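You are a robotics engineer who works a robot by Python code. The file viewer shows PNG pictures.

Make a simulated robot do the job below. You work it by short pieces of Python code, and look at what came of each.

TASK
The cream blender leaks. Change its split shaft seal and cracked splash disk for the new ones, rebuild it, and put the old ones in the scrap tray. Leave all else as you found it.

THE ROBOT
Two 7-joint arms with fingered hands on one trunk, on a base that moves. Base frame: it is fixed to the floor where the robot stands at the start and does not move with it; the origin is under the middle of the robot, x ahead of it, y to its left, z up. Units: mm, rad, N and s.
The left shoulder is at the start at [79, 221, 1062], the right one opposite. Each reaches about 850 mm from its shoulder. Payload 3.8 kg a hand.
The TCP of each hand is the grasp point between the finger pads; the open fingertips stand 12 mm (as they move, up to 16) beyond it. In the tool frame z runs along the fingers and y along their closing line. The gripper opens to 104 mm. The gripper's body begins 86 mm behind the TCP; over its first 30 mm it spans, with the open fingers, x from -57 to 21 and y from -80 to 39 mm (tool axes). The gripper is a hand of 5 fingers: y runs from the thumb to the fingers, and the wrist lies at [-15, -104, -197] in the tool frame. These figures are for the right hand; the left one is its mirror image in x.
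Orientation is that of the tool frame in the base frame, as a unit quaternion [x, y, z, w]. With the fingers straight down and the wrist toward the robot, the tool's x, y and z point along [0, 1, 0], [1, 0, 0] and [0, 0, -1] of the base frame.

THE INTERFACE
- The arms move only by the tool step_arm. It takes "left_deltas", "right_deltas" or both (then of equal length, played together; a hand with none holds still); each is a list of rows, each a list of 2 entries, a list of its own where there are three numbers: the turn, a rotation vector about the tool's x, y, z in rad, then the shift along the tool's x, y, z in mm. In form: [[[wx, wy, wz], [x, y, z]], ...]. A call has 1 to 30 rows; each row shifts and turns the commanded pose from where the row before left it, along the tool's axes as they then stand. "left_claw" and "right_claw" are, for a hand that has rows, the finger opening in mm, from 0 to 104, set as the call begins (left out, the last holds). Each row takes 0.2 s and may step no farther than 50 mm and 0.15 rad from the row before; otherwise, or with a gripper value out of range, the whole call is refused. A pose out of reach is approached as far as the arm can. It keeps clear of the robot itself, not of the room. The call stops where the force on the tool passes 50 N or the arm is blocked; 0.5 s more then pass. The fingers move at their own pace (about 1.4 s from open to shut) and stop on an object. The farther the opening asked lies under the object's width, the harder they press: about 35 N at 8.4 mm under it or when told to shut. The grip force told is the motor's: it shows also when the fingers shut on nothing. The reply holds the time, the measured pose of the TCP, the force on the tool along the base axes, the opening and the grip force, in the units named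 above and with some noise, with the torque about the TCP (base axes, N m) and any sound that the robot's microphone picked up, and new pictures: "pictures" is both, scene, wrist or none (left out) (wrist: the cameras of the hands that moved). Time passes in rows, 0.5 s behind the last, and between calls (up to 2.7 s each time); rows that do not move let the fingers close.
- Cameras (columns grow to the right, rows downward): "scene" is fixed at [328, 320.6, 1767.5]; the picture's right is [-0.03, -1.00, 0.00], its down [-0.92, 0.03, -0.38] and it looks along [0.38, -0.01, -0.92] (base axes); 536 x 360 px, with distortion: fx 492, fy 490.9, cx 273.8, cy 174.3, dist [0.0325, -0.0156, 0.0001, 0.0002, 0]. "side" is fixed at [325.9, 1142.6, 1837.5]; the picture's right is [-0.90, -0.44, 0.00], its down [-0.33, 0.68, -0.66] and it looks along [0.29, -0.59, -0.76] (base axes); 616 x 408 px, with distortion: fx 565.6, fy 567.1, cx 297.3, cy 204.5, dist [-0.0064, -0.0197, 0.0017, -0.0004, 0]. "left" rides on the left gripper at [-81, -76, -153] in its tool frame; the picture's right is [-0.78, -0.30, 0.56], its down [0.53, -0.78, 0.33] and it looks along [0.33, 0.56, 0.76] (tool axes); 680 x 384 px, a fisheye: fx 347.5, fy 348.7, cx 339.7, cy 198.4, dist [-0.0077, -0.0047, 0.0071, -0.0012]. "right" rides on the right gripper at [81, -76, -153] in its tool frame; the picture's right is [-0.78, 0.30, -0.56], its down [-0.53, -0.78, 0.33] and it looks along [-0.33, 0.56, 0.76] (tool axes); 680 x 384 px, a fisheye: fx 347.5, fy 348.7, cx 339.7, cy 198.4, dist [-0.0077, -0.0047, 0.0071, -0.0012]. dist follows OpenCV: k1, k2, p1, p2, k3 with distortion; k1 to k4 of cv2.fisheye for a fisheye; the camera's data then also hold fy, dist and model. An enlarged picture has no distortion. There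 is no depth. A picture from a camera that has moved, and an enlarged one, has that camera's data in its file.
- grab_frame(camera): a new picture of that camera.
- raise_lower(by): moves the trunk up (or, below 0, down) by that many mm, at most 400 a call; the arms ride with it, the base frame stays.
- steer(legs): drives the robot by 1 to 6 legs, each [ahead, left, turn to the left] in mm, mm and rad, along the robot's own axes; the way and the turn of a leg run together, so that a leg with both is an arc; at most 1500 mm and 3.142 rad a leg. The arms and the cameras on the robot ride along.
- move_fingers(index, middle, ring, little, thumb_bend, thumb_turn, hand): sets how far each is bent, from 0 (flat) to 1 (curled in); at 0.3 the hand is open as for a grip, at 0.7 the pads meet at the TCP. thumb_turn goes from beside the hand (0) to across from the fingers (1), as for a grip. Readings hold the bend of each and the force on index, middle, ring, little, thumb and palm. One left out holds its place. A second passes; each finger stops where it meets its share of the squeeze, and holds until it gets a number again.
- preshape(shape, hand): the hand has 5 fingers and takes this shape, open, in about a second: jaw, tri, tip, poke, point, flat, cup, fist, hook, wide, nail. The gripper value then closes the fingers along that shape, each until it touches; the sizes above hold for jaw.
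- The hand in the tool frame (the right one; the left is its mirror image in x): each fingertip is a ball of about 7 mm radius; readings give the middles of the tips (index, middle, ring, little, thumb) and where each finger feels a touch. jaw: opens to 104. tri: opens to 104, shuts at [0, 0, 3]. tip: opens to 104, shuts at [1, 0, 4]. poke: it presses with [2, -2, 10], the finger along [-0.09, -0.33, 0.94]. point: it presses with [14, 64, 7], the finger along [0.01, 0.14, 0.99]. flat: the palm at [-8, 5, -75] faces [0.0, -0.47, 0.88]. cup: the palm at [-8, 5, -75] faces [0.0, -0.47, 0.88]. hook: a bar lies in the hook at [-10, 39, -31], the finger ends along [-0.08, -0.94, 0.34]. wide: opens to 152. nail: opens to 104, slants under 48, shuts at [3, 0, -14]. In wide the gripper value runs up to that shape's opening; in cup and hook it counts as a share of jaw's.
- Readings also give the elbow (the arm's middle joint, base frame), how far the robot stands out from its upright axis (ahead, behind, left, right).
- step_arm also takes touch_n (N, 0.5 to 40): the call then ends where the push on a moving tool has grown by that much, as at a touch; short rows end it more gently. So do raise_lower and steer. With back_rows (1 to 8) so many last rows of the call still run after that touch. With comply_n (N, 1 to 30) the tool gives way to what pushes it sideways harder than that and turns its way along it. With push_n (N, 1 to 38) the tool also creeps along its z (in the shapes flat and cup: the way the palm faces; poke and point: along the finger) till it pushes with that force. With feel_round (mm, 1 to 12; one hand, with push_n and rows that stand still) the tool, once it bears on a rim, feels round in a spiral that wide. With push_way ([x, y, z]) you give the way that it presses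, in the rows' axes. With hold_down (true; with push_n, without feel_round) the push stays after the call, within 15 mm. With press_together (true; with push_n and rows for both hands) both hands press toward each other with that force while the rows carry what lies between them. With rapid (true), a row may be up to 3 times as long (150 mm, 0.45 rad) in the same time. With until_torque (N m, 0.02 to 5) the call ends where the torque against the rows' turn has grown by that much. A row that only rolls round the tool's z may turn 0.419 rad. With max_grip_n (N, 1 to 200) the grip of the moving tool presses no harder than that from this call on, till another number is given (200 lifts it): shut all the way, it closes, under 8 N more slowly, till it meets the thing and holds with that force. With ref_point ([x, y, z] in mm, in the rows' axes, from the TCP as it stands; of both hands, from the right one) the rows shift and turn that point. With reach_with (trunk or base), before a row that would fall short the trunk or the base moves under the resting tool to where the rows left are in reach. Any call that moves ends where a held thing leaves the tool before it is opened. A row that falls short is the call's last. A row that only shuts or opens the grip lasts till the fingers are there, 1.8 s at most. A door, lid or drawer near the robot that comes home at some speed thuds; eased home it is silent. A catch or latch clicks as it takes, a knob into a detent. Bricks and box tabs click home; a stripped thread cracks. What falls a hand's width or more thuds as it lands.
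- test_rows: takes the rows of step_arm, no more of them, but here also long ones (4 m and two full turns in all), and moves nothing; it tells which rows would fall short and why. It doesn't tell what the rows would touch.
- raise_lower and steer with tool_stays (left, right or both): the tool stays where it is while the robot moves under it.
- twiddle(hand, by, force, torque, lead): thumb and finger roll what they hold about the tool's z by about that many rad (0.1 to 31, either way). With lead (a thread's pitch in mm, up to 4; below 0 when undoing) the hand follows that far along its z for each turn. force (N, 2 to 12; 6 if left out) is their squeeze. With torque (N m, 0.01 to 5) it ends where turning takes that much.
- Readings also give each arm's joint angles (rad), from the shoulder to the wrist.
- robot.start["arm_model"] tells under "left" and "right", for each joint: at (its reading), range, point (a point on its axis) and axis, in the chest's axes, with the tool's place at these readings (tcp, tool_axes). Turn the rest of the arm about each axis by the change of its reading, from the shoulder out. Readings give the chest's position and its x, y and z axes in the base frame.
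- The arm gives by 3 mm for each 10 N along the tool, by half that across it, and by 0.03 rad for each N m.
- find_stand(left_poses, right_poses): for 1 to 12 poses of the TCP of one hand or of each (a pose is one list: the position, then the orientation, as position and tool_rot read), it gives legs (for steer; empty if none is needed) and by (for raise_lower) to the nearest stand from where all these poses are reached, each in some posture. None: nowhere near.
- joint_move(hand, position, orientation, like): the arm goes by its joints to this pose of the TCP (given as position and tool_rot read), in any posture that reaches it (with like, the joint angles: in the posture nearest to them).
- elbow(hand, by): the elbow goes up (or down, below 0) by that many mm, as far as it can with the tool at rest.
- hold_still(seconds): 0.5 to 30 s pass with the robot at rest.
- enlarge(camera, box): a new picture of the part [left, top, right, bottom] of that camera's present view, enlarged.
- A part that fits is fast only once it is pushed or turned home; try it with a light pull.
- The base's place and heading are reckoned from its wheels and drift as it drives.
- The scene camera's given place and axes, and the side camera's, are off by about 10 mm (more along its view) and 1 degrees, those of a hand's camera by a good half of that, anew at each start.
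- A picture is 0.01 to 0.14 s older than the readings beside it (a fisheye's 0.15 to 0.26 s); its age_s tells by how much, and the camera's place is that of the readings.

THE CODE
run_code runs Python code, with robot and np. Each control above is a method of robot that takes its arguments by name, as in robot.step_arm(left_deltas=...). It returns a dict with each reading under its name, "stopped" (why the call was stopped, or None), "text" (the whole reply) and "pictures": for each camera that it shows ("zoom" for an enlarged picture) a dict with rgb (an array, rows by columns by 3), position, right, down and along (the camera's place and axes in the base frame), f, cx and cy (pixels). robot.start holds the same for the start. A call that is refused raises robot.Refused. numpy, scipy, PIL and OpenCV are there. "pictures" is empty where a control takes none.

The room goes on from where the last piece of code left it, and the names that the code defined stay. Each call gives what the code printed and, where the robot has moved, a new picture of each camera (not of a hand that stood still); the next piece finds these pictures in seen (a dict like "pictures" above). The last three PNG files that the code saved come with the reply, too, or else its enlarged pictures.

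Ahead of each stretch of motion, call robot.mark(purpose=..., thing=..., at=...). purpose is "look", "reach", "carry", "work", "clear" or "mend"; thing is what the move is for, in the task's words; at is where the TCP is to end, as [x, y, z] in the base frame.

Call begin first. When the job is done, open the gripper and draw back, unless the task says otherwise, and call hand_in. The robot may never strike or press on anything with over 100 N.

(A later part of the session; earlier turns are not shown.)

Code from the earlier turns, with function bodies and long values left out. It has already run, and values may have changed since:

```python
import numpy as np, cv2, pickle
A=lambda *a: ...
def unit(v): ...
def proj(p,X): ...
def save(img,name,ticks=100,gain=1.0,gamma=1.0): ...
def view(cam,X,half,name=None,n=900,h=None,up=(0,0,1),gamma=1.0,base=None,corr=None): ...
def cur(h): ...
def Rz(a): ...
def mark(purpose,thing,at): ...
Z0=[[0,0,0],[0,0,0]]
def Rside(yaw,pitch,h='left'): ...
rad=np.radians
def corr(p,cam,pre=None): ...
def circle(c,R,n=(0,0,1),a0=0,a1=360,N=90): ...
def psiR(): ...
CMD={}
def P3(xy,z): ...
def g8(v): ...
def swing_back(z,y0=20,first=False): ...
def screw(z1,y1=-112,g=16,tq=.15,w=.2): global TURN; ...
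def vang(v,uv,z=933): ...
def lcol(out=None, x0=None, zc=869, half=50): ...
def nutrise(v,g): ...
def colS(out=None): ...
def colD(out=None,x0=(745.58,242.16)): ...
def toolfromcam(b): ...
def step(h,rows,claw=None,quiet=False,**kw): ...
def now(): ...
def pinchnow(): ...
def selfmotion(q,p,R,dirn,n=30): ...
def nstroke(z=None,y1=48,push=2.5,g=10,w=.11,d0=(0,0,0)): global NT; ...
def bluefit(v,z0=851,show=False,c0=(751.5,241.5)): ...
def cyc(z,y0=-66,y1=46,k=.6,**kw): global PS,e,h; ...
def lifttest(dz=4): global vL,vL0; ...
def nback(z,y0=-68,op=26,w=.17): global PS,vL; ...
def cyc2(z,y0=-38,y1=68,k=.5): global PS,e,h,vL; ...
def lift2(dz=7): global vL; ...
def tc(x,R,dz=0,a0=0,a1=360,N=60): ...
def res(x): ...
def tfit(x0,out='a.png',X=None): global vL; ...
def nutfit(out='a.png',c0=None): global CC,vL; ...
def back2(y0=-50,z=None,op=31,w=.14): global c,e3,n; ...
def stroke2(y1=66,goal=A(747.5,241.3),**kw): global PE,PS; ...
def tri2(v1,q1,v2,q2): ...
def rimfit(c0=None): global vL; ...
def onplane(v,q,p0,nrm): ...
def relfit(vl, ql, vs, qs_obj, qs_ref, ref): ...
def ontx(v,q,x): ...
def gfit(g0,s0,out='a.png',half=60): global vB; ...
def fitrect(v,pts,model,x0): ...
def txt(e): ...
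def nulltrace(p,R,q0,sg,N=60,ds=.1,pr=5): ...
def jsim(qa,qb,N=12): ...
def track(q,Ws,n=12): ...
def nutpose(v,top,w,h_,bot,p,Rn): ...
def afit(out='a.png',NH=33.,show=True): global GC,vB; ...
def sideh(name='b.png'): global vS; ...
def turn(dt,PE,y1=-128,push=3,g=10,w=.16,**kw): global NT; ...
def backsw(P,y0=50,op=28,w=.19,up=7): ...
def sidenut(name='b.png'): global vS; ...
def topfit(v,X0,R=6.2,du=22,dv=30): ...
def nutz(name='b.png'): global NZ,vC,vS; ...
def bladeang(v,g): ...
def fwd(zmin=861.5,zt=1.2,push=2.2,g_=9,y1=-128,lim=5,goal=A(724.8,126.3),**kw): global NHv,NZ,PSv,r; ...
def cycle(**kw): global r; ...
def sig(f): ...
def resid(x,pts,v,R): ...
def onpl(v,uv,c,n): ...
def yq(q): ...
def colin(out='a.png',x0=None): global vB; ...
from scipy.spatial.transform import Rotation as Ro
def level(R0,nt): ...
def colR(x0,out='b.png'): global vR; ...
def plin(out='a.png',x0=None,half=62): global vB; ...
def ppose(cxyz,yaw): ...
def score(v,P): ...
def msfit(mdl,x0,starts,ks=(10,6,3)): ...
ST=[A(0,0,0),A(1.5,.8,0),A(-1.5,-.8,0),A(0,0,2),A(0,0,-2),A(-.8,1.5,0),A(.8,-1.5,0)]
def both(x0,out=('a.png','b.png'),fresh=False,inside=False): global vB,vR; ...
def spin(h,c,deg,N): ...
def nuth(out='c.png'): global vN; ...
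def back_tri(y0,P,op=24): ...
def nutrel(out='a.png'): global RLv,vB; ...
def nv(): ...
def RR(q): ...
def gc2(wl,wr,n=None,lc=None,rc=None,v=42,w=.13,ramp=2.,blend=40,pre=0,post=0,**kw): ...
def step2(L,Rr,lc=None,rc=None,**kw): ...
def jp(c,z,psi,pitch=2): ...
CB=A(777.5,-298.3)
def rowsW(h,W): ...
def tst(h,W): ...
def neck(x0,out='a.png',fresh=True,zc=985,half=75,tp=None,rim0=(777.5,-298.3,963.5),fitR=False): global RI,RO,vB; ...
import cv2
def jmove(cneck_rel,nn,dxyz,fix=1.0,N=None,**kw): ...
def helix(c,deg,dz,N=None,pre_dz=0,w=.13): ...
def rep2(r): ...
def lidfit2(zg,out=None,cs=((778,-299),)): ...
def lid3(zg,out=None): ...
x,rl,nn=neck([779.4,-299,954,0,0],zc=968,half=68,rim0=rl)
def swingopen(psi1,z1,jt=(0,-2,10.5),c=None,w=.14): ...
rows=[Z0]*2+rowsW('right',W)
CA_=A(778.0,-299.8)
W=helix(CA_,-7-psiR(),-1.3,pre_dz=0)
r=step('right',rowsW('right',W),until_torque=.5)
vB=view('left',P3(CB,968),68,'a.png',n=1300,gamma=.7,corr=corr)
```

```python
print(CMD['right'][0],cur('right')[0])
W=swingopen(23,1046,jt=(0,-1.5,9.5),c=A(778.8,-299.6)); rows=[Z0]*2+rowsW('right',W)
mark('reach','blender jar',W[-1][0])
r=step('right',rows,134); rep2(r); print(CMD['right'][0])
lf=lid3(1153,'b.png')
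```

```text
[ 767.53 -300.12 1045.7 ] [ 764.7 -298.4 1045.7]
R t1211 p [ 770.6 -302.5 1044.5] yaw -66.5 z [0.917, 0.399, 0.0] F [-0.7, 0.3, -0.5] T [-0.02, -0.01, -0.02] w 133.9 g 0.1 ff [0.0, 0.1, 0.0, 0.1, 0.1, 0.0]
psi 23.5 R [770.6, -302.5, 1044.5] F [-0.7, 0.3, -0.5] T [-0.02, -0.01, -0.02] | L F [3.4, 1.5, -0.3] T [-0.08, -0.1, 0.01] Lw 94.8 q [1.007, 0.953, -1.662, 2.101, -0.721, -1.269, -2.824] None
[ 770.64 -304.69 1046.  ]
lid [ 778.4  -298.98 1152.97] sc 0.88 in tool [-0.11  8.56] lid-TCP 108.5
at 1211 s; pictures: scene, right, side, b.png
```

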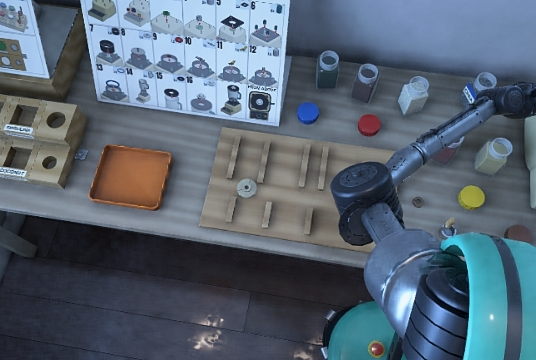

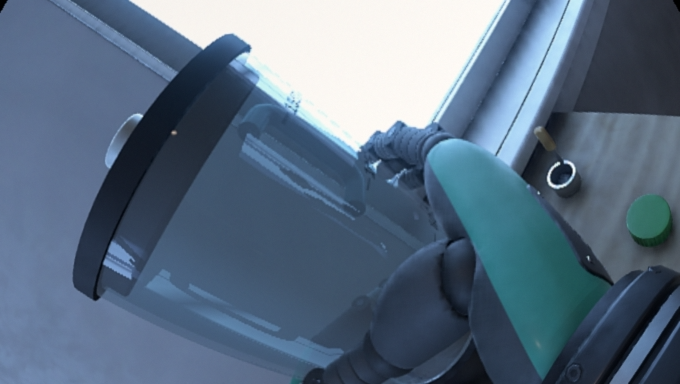

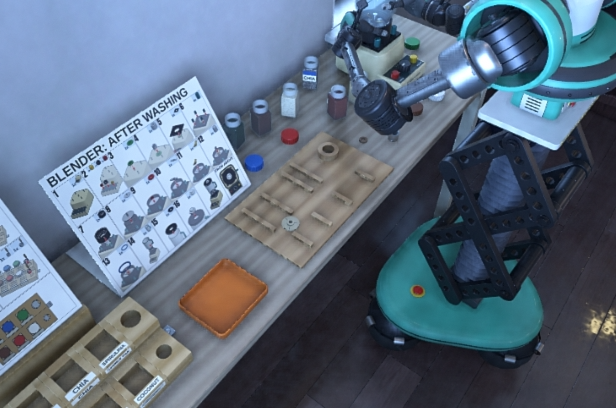

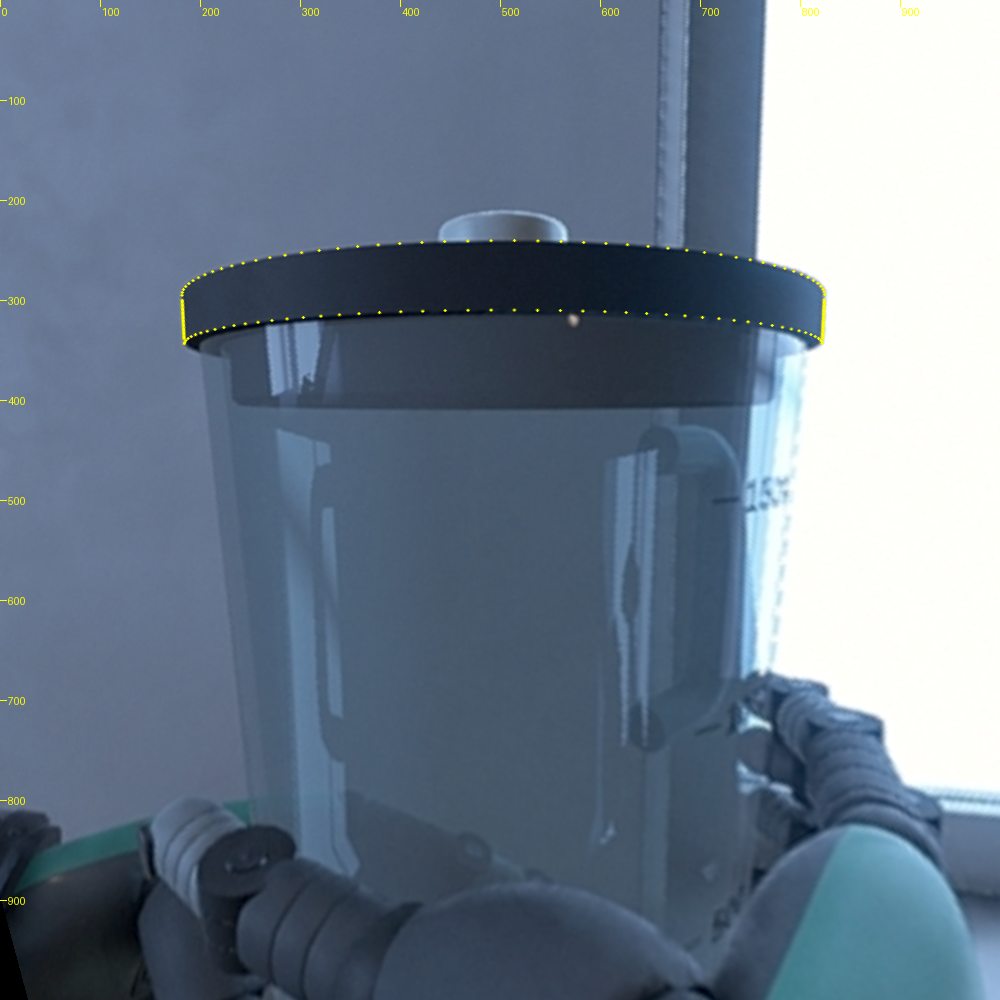

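```python
r=step('right',[Z0]*3,95,max_grip_n=22); rep2(r); print(r['right_touch'])
lf=lid3(1153)
```

```text
R t1212 p [ 770.2 -303.6 1043.8] yaw -66.7 z [0.919, 0.395, -0.002] F [-1.8, -2.0, 0.0] T [-0.2, -0.11, 0.07] w 116.2 g 22.2 ff [15.6, 4.8, 3.1, 1.1, 23.8, 0.0]
psi 23.3 R [770.2, -303.6, 1043.8] F [-1.8, -2.0, 0.0] T [-0.2, -0.11, 0.07] | L F [2.4, 2.6, 0.9] T [-0.05, -0.01, -0.02] Lw 94.9 q [1.005, 0.955, -1.663, 2.1, -0.723, -1.272, -2.829] None
[[6.3, 59.1, -7.3], [-10.8, 60.4, 0.8], [-27.5, 59.0, -2.6], [-42.5, 49.8, -22.9], [-0.5, -59.4, -5.9]]
lid [ 781.22 -298.79 1152.86] sc 0.89 in tool [-0.07 12.02] lid-TCP 109.1
at 1213 s; pictures: scene, right, side, 2441_zoom.png
```

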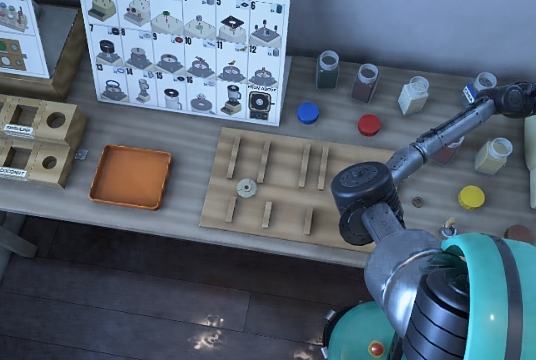

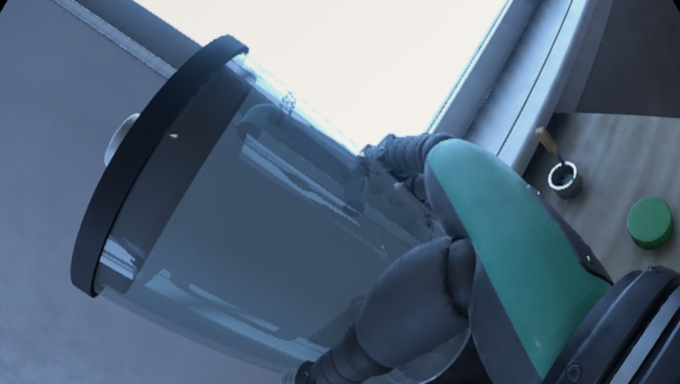

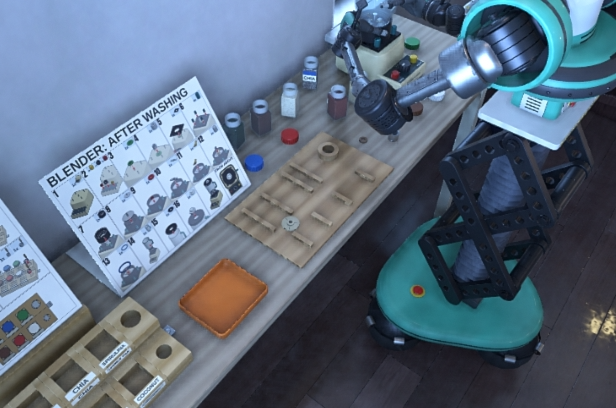

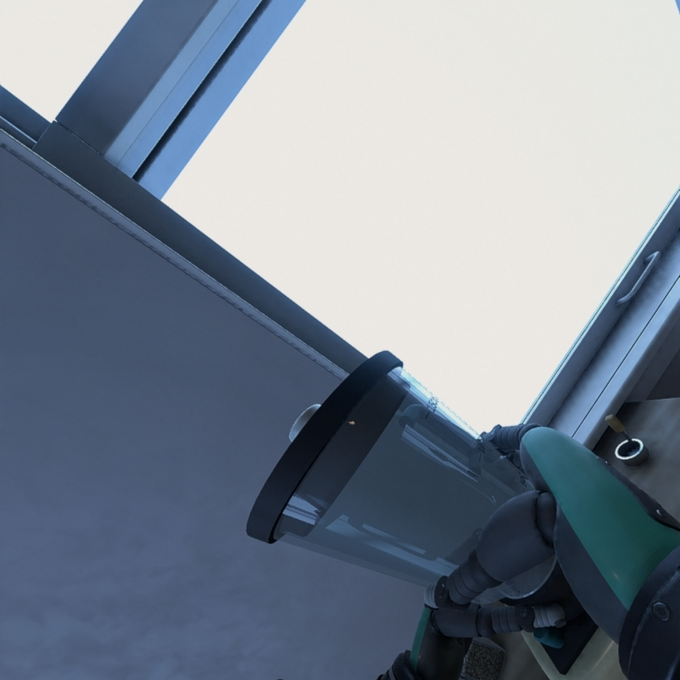

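```python
def unitswing(psi1,c,lift=2.4,back=0,endz=0,w=.14):
    p,R=CMD['right']; deg=psi1-np.degrees(np.arctan2(R[1,2],R[0,2])); N=max(5,int(np.ceil(abs(rad(deg))/w*1.23)))
    t=np.linspace(0,1,N+1)[1:]; s=t*t*(3-2*t)*.45+.55*t; W=[(p,R),(p+A(0,0,lift*.5),R),(p+A(0,0,lift),R)]
    for i,k in enumerate(s):
        Q=Rz(rad(deg)*k); Rk=Q@R; dz=lift if i<N-1 else (lift+endz)/2
        W.append((P3(A(c)[:2]+(Q@(p-P3(c,p[2])))[:2]-Rk[:2,2]*back*min(1,2*k),p[2]+dz),Rk))
    W.append((P3(W[-1][0],p[2]+endz),W[-1][1])); return W
W=unitswing(112,A(778.2,-300.6),back=2.0); rows=rowsW('right',W); print(len(rows),W[-1][0])
mark('work','blender jar',W[-1][0])
r=step2([Z0]*len(rows),rows,lc=118); rep2(r)
lf=lid3(1153,'b.png')
vB=view('left',P3(CB,968),68,'a.png',n=1300,gamma=.7,corr=corr)
```

```text
18 [ 782.91 -310.08 1046.  ]
L t1218 p [ 780.2 -293.3  947.1] yaw -28.1 z [-0.437, -0.817, -0.377] F [-0.2, 0.1, 0.5] T [0.01, 0.02, -0.02] w 118.0 g 0.0 ff [0.0, 0.0, 0.0, 0.0, 0.1, 0.0]
R t1218 p [ 782.6 -308.2 1045.1] yaw 22.1 z [-0.376, 0.927, -0.0] F [-0.2, -0.2, -1.8] T [0.07, -0.01, -0.06] w 114.7 g 21.6 ff [13.2, 5.0, 3.8, 0.7, 22.6, 0.0]
psi 112.1 R [782.6, -308.2, 1045.1] F [-0.2, -0.2, -1.8] T [0.07, -0.01, -0.06] | L F [-0.2, 0.1, 0.5] T [0.01, 0.02, -0.02] Lw 118.0 q [1.421, 0.565, -2.094, 0.77, -2.697, -1.435, -0.552] None
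lid [ 776.   -301.06 1153.6 ] sc 0.71 in tool [-3.43  9.1 ] lid-TCP 108.5
at 1218 s; pictures: scene, right, left, side, b.png, a.png
```

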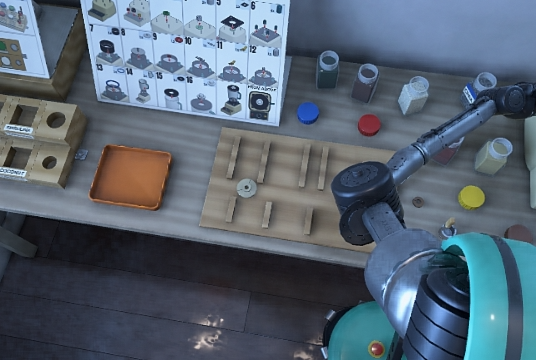

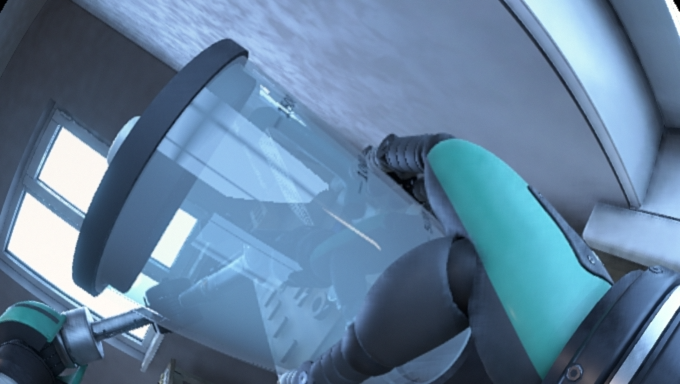

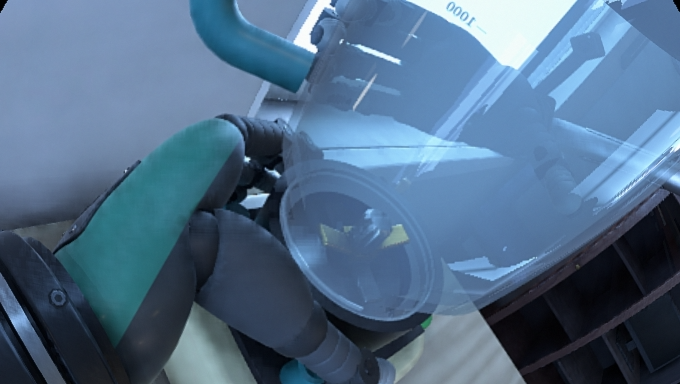

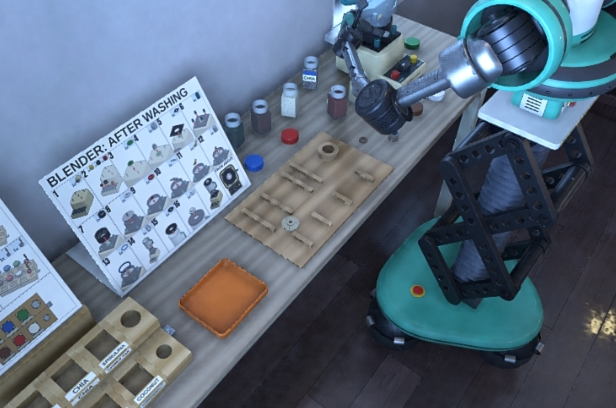

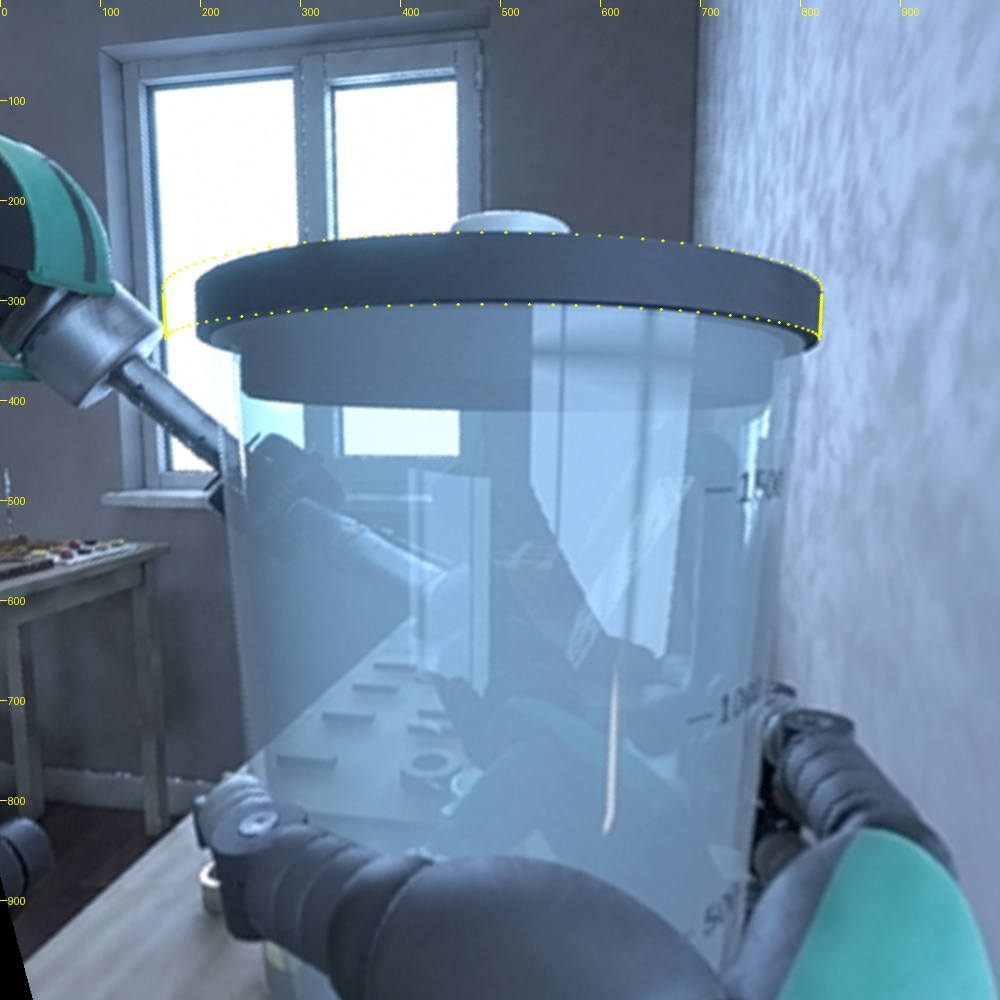

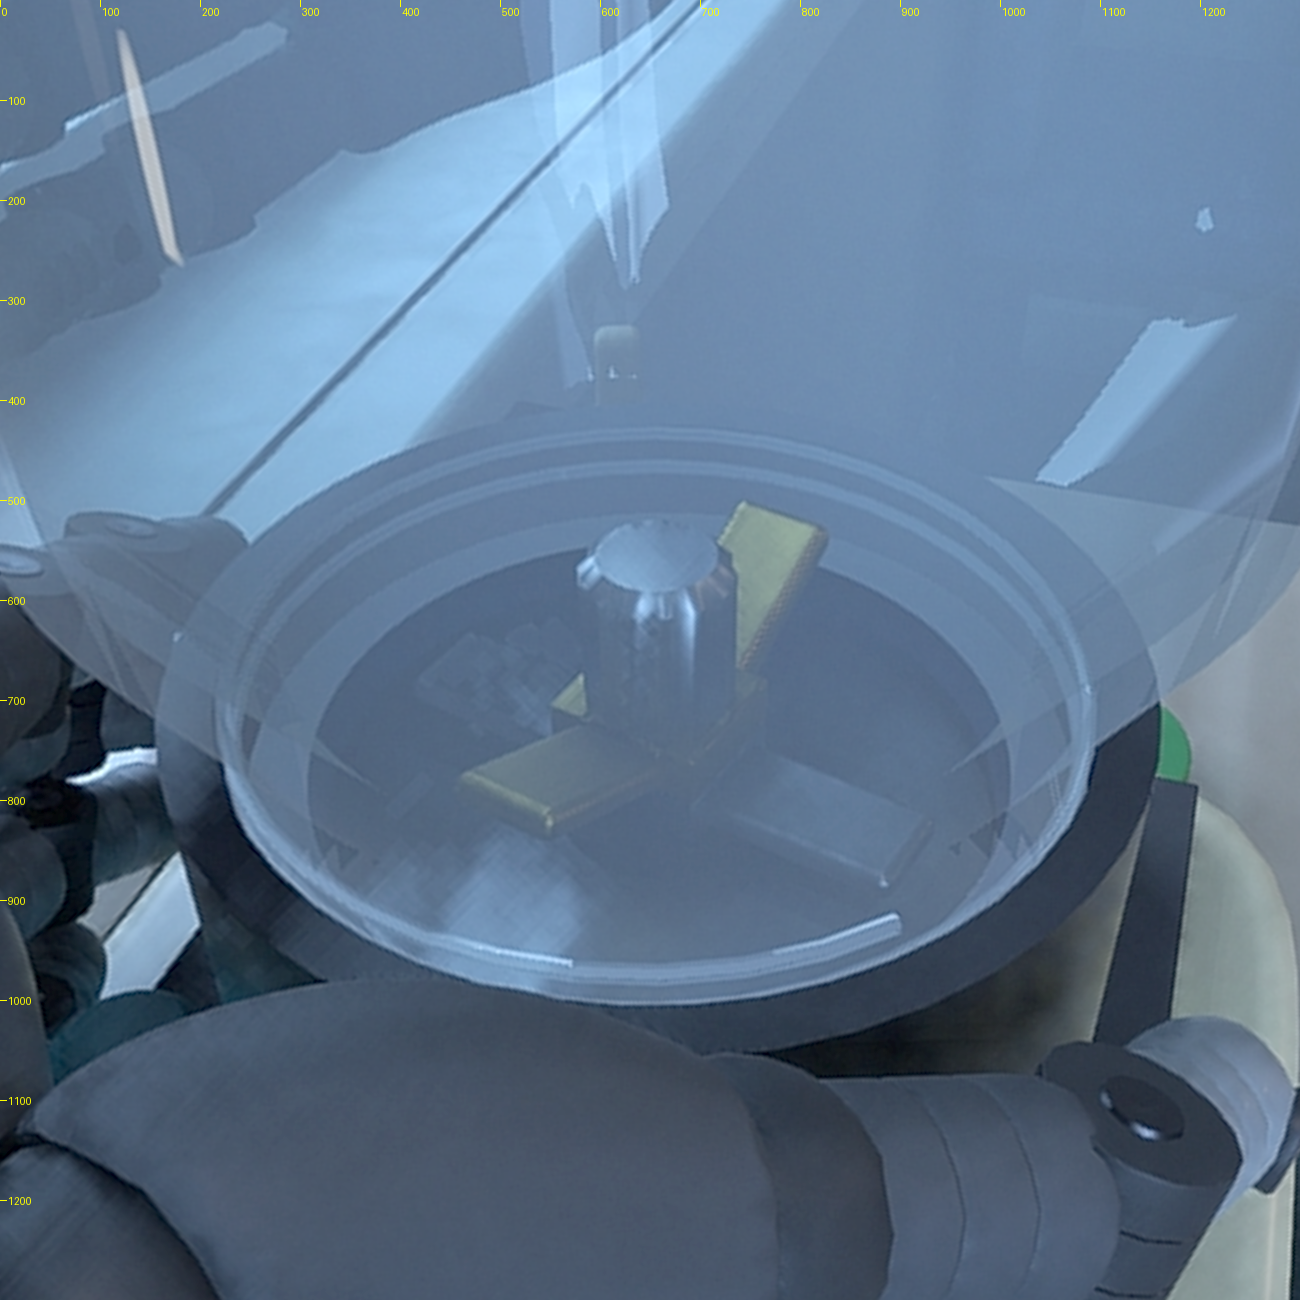

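```python
def rimnut(out='a.png',rim0=(777.5,-299,965),fresh=True):
    global vB
    if fresh: vB=view('left',P3(CB,968),68,n=1300,gamma=.7,corr=corr)
    aL=np.degrees(np.arctan2(CB[1]-vB['position'][1],CB[0]-vB['position'][0]))
    def m(x):
        n=unit(A(x[3]/100,x[4]/100,1))
        return [(vB,circle(x[:3],52.2,n=n,a0=aL+185,a1=aL+290,N=70)),(vB,circle(x[:3],52.2,n=n,a0=aL-70,a1=aL+125,N=120)),(vB,circle(x[:3],46.5,n=n,a0=aL+100,a1=aL+265,N=90))]
    x=msfit(m,np.r_[rim0,0,0],ST+[2*s for s in ST[1:]],ks=(12,6,3))
    im=g8(vB).copy()
    for _,P in m(x):
        for q in proj(vB,P)[::2]: cv2.circle(im,(int(round(q[0])),int(round(q[1]))),1,(255,255,0),-1)
    save(im,out); print('rim',x[:3],'tilt',x[3:]*.573); return x
xr=rimnut()
vs=view('side',P3(CB,945),90,'b.png',n=900,gamma=.6,corr=corr)
vr=view('right',P3(CB,945),90,'c.png',n=900,gamma=.6,corr=corr)
```

```text
rim [ 777.08 -300.45  965.48] tilt [0.92 1.09]
at 1218 s; pictures: a.png, b.png, c.png
```

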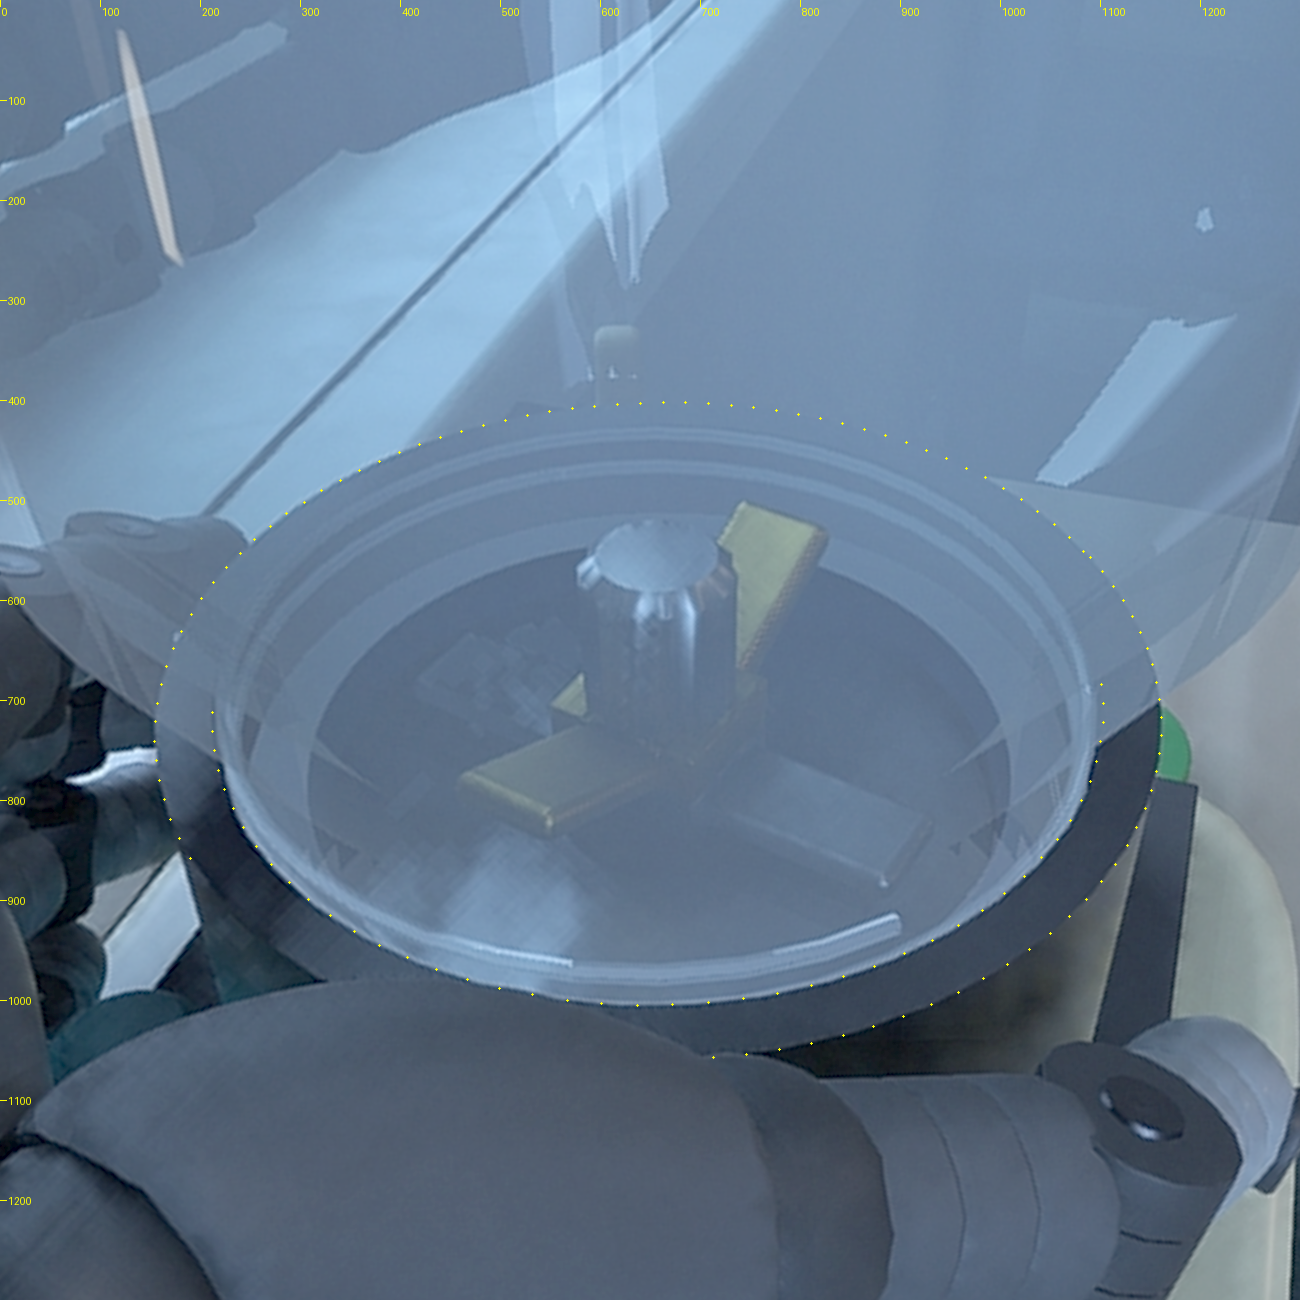

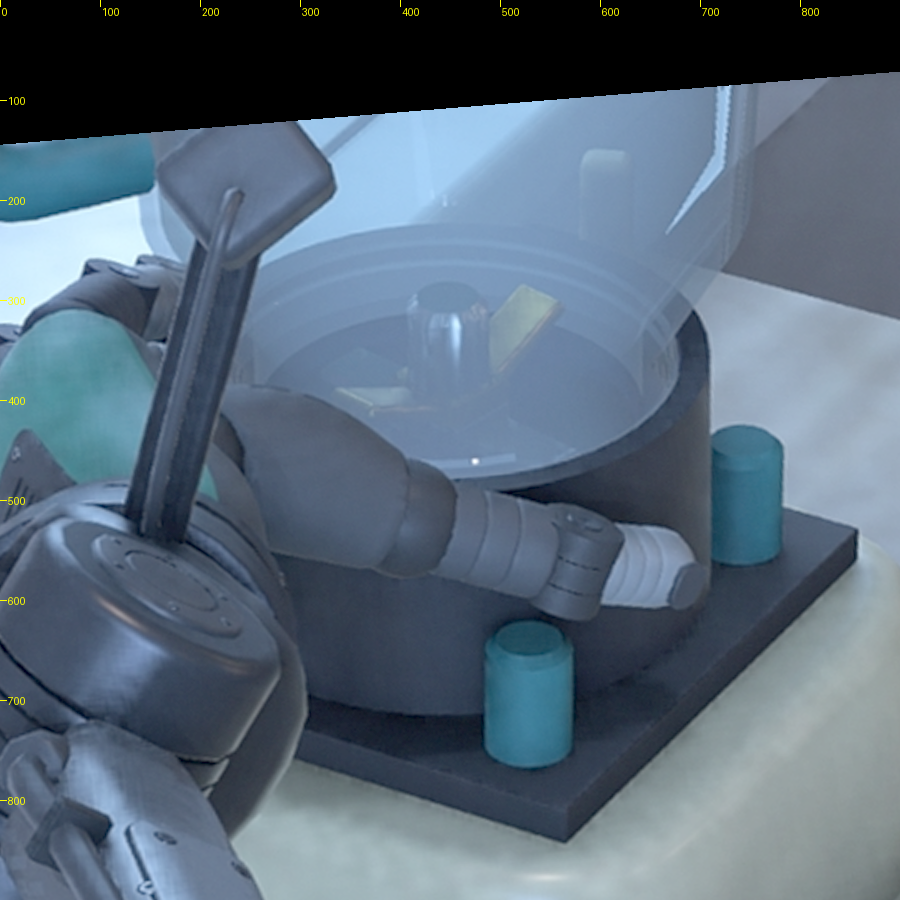

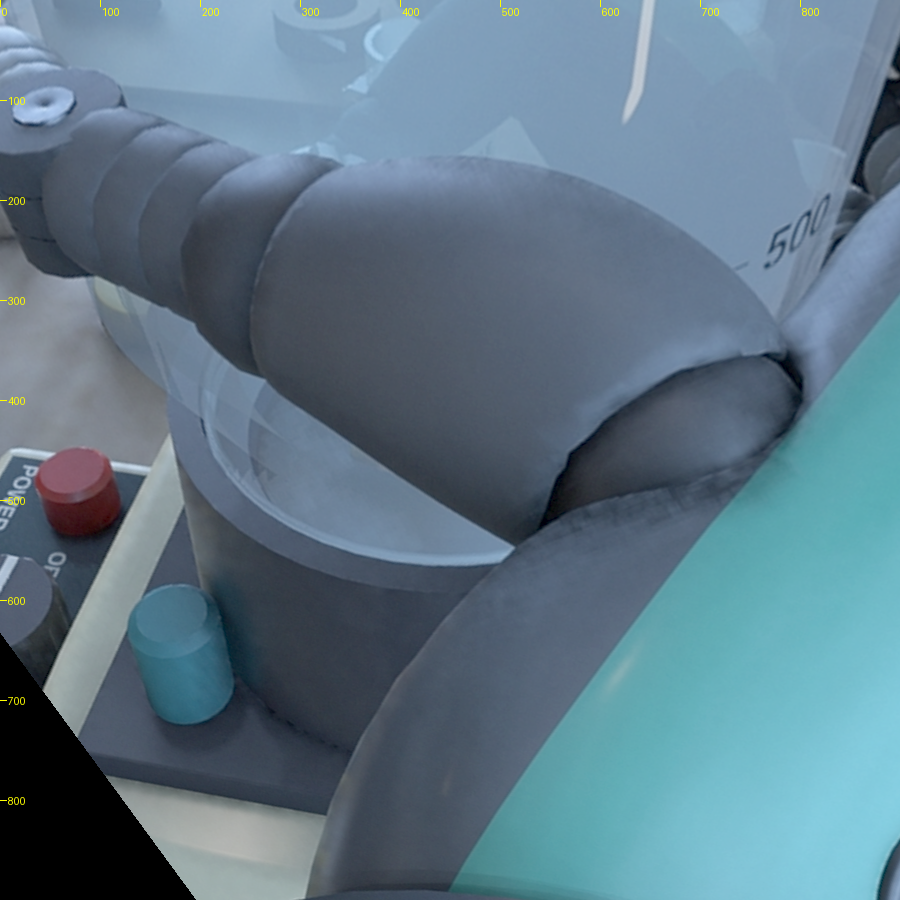

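```python
p0,R0=CMD['right']
W=[(p0+A(-.3,-.4,-.3)*k,R0) for k in (1,2,3)]
mark('work','blender collar',cur('left')[0])
r=step2([Z0]*3,rowsW('right',W),lc=85); rep2(r)
p0,R0=CMD['right']; print(p0)
W=helix(A(777.4,-300.6),-7-psiR(),-1.0,pre_dz=0)
mark('work','blender jar',W[-1][0])
r=step('right',rowsW('right',W),until_torque=.45); rep2(r); print(CMD['right'][0])
lf=lid3(1152,'b.png')
xr=rimnut()
```

```text
L t1219 p [ 781.5 -292.8  949. ] yaw -28.2 z [-0.437, -0.817, -0.375] F [-0.3, 3.1, 0.7] T [-0.07, -0.08, -0.11] w 94.5 g 35.4 ff [22.4, 11.5, 3.9, 0.0, 40.6, 0.1]
R t1219 p [ 783.  -309.2 1043.9] yaw 22.3 z [-0.379, 0.925, -0.001] F [1.2, -0.8, -2.8] T [0.06, -0.14, 0.08] w 115.0 g 21.7 ff [13.0, 5.0, 4.1, 4.3, 25.8, 0.0]
psi 112.3 R [783.0, -309.2, 1043.9] F [1.2, -0.8, -2.8] T [0.06, -0.14, 0.08] | L F [-0.3, 3.1, 0.7] T [-0.07, -0.08, -0.11] Lw 94.5 q [1.415, 0.564, -2.093, 0.761, -2.695, -1.443, -0.557] None
[ 782.01 -311.28 1045.1 ]
R t1224 p [ 764.7 -299.  1043. ] yaw -97.1 z [0.992, -0.123, -0.004] F [-2.1, -4.5, -2.6] T [-0.31, 0.03, 0.04] w 113.6 g 22.2 ff [13.3, 5.8, 5.7, 0.2, 20.6, 0.0]
psi -7.1 R [764.7, -299.0, 1043.0] F [-2.1, -4.5, -2.6] T [-0.31, 0.03, 0.04] | L F [2.1, 3.9, 0.0] T [-0.02, 0.04, -0.1] Lw 94.3 q [0.925, 0.565, -1.567, 1.923, -0.632, -1.923, -3.012] None
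[ 765.83 -299.4  1044.1 ]
lid [ 780.01 -298.96 1150.68] sc 0.70 in tool [-1.92 15.19] lid-TCP 107.7
rim [ 776.58 -300.37  964.43] tilt [0.73 0.12]
at 1224 s; pictures: scene, right, left, side, b.png, a.png
```

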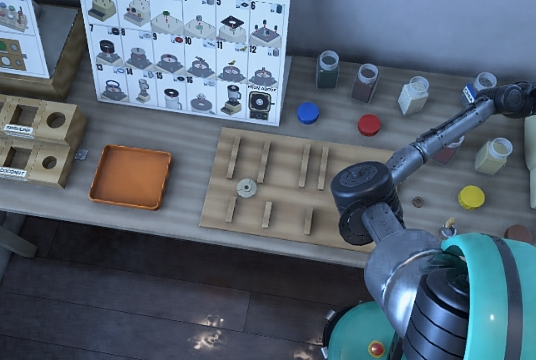

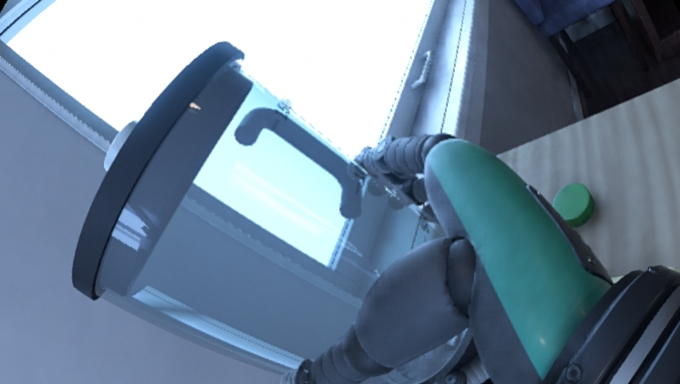

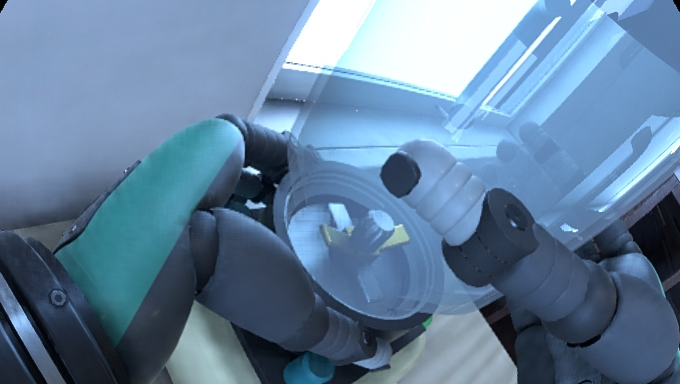

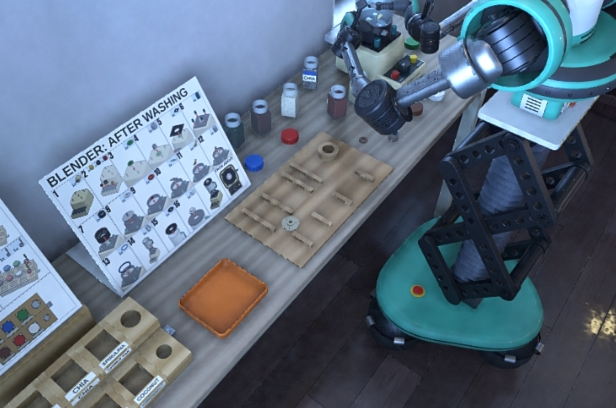

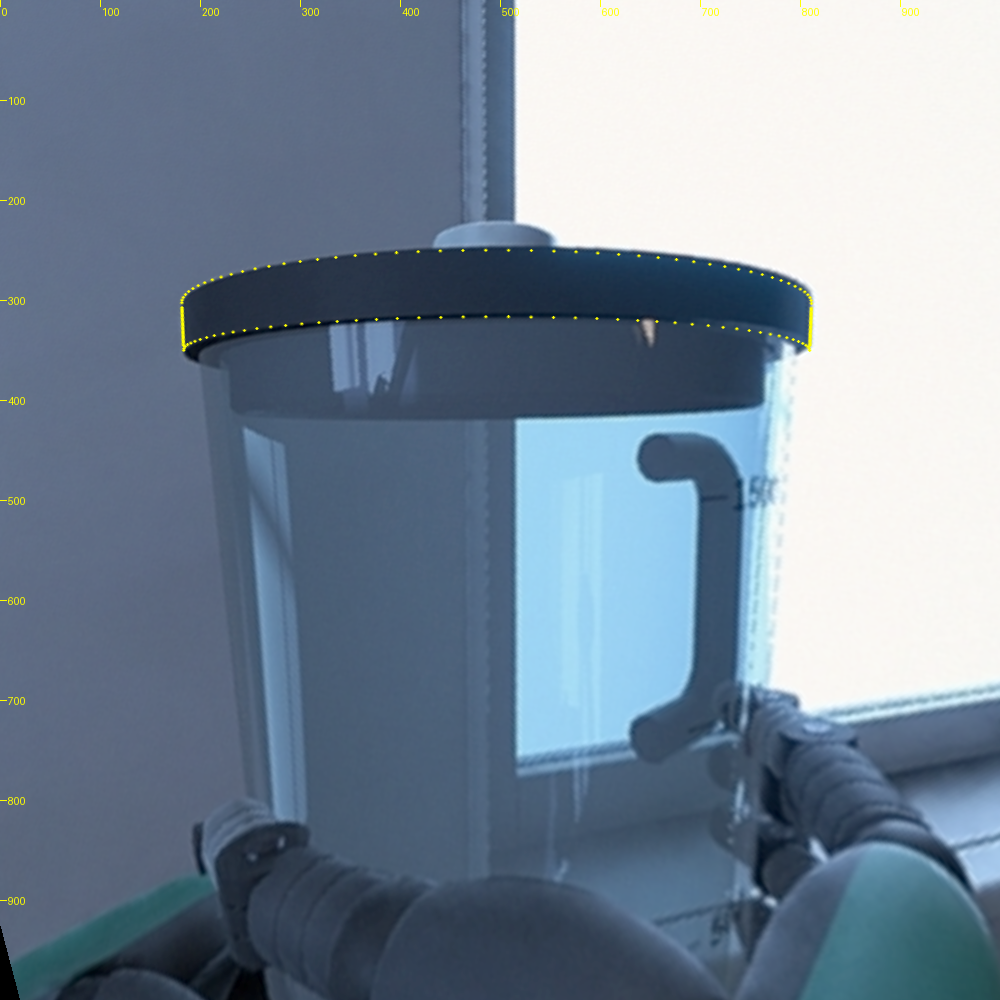

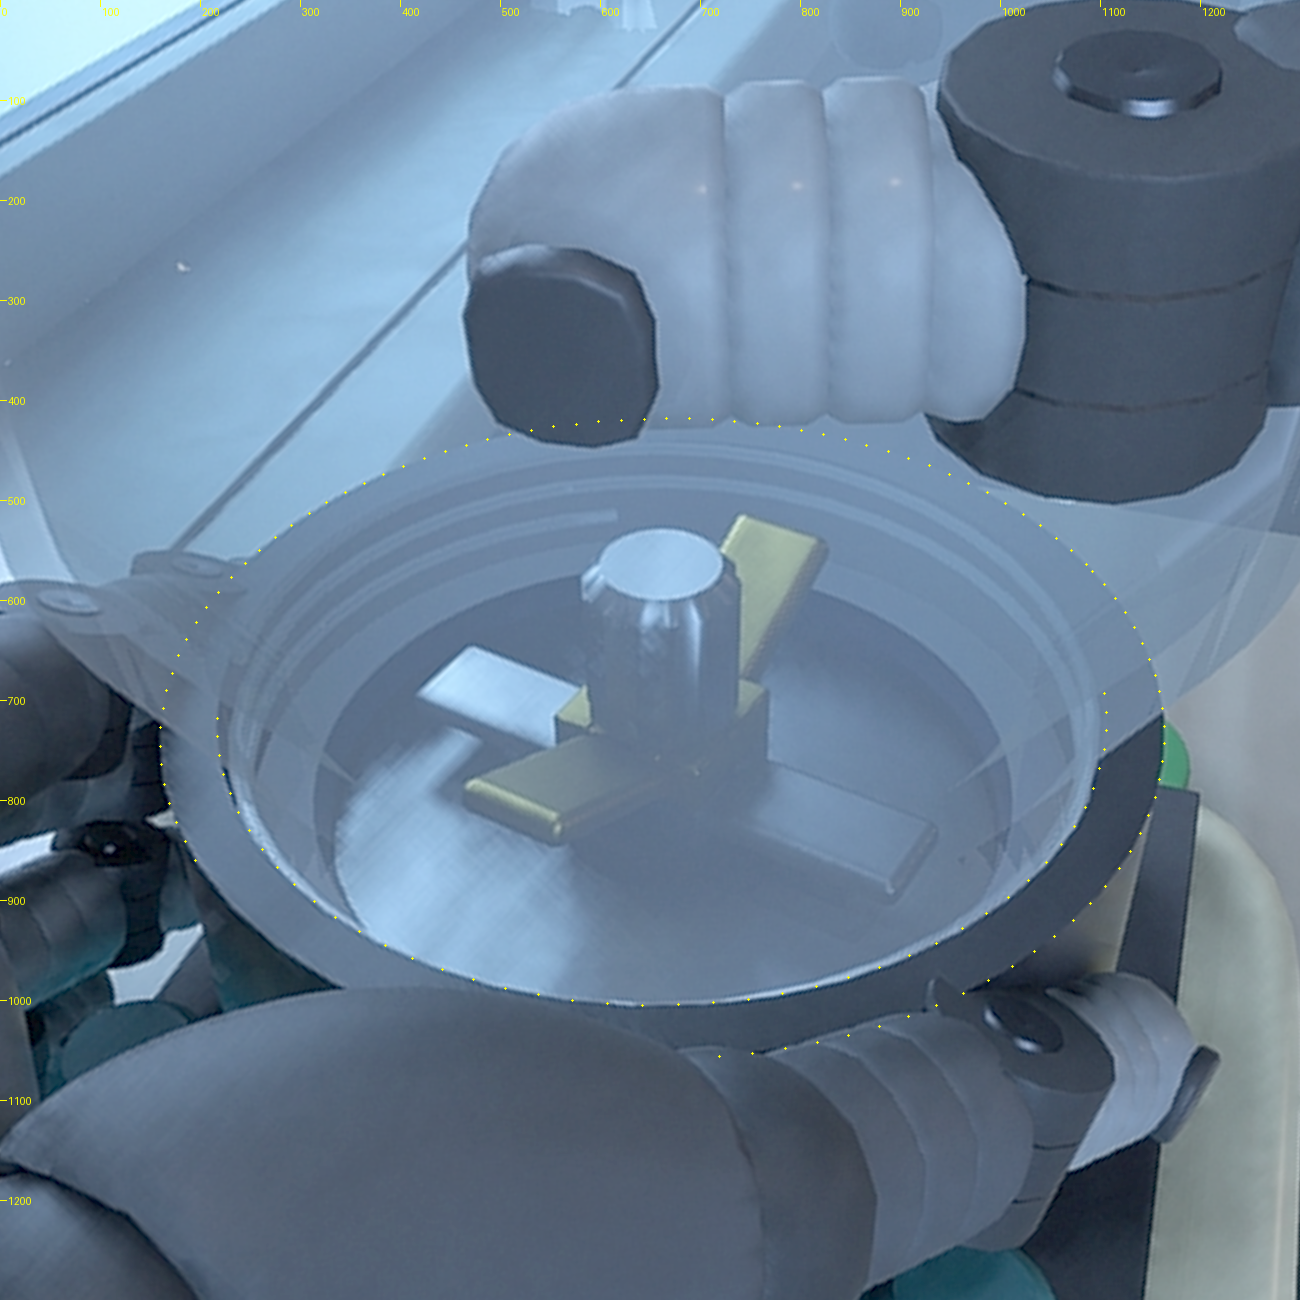

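```python
W=unitswing(112,A(778.0,-300.6),lift=1.6,back=.5,endz=-.6); rows=rowsW('right',W); print(len(rows),W[-1][0])
mark('work','blender jar',W[-1][0])
r=step2([Z0]*len(rows),rows,lc=118); rep2(r)
xr=rimnut()
```

```text
23 [ 783.09 -312.27 1043.5 ]
L t1232 p [ 782.2 -292.2  948.9] yaw -28.1 z [-0.437, -0.817, -0.377] F [0.6, -0.3, 0.9] T [0.02, -0.01, -0.02] w 118.0 g 0.1 ff [0.0, 0.1, 0.0, 0.0, 0.0, 0.1]
R t1232 p [ 783.7 -311.4 1042.1] yaw 22.2 z [-0.378, 0.926, 0.002] F [1.8, -1.1, -2.1] T [0.07, -0.21, -0.12] w 114.3 g 22.2 ff [11.9, 5.7, 7.2, 0.0, 23.2, 0.0]
psi 112.2 R [783.7, -311.4, 1042.1] F [1.8, -1.1, -2.1] T [0.07, -0.21, -0.12] | L F [0.6, -0.3, 0.9] T [0.02, -0.01, -0.02] Lw 118.0 q [1.412, 0.559, -2.093, 0.745, -2.693, -1.45, -0.553] None
rim [ 777.89 -300.88  965.55] tilt [0.03 1.01]
at 1232 s; pictures: scene, right, left, side, a.png
```

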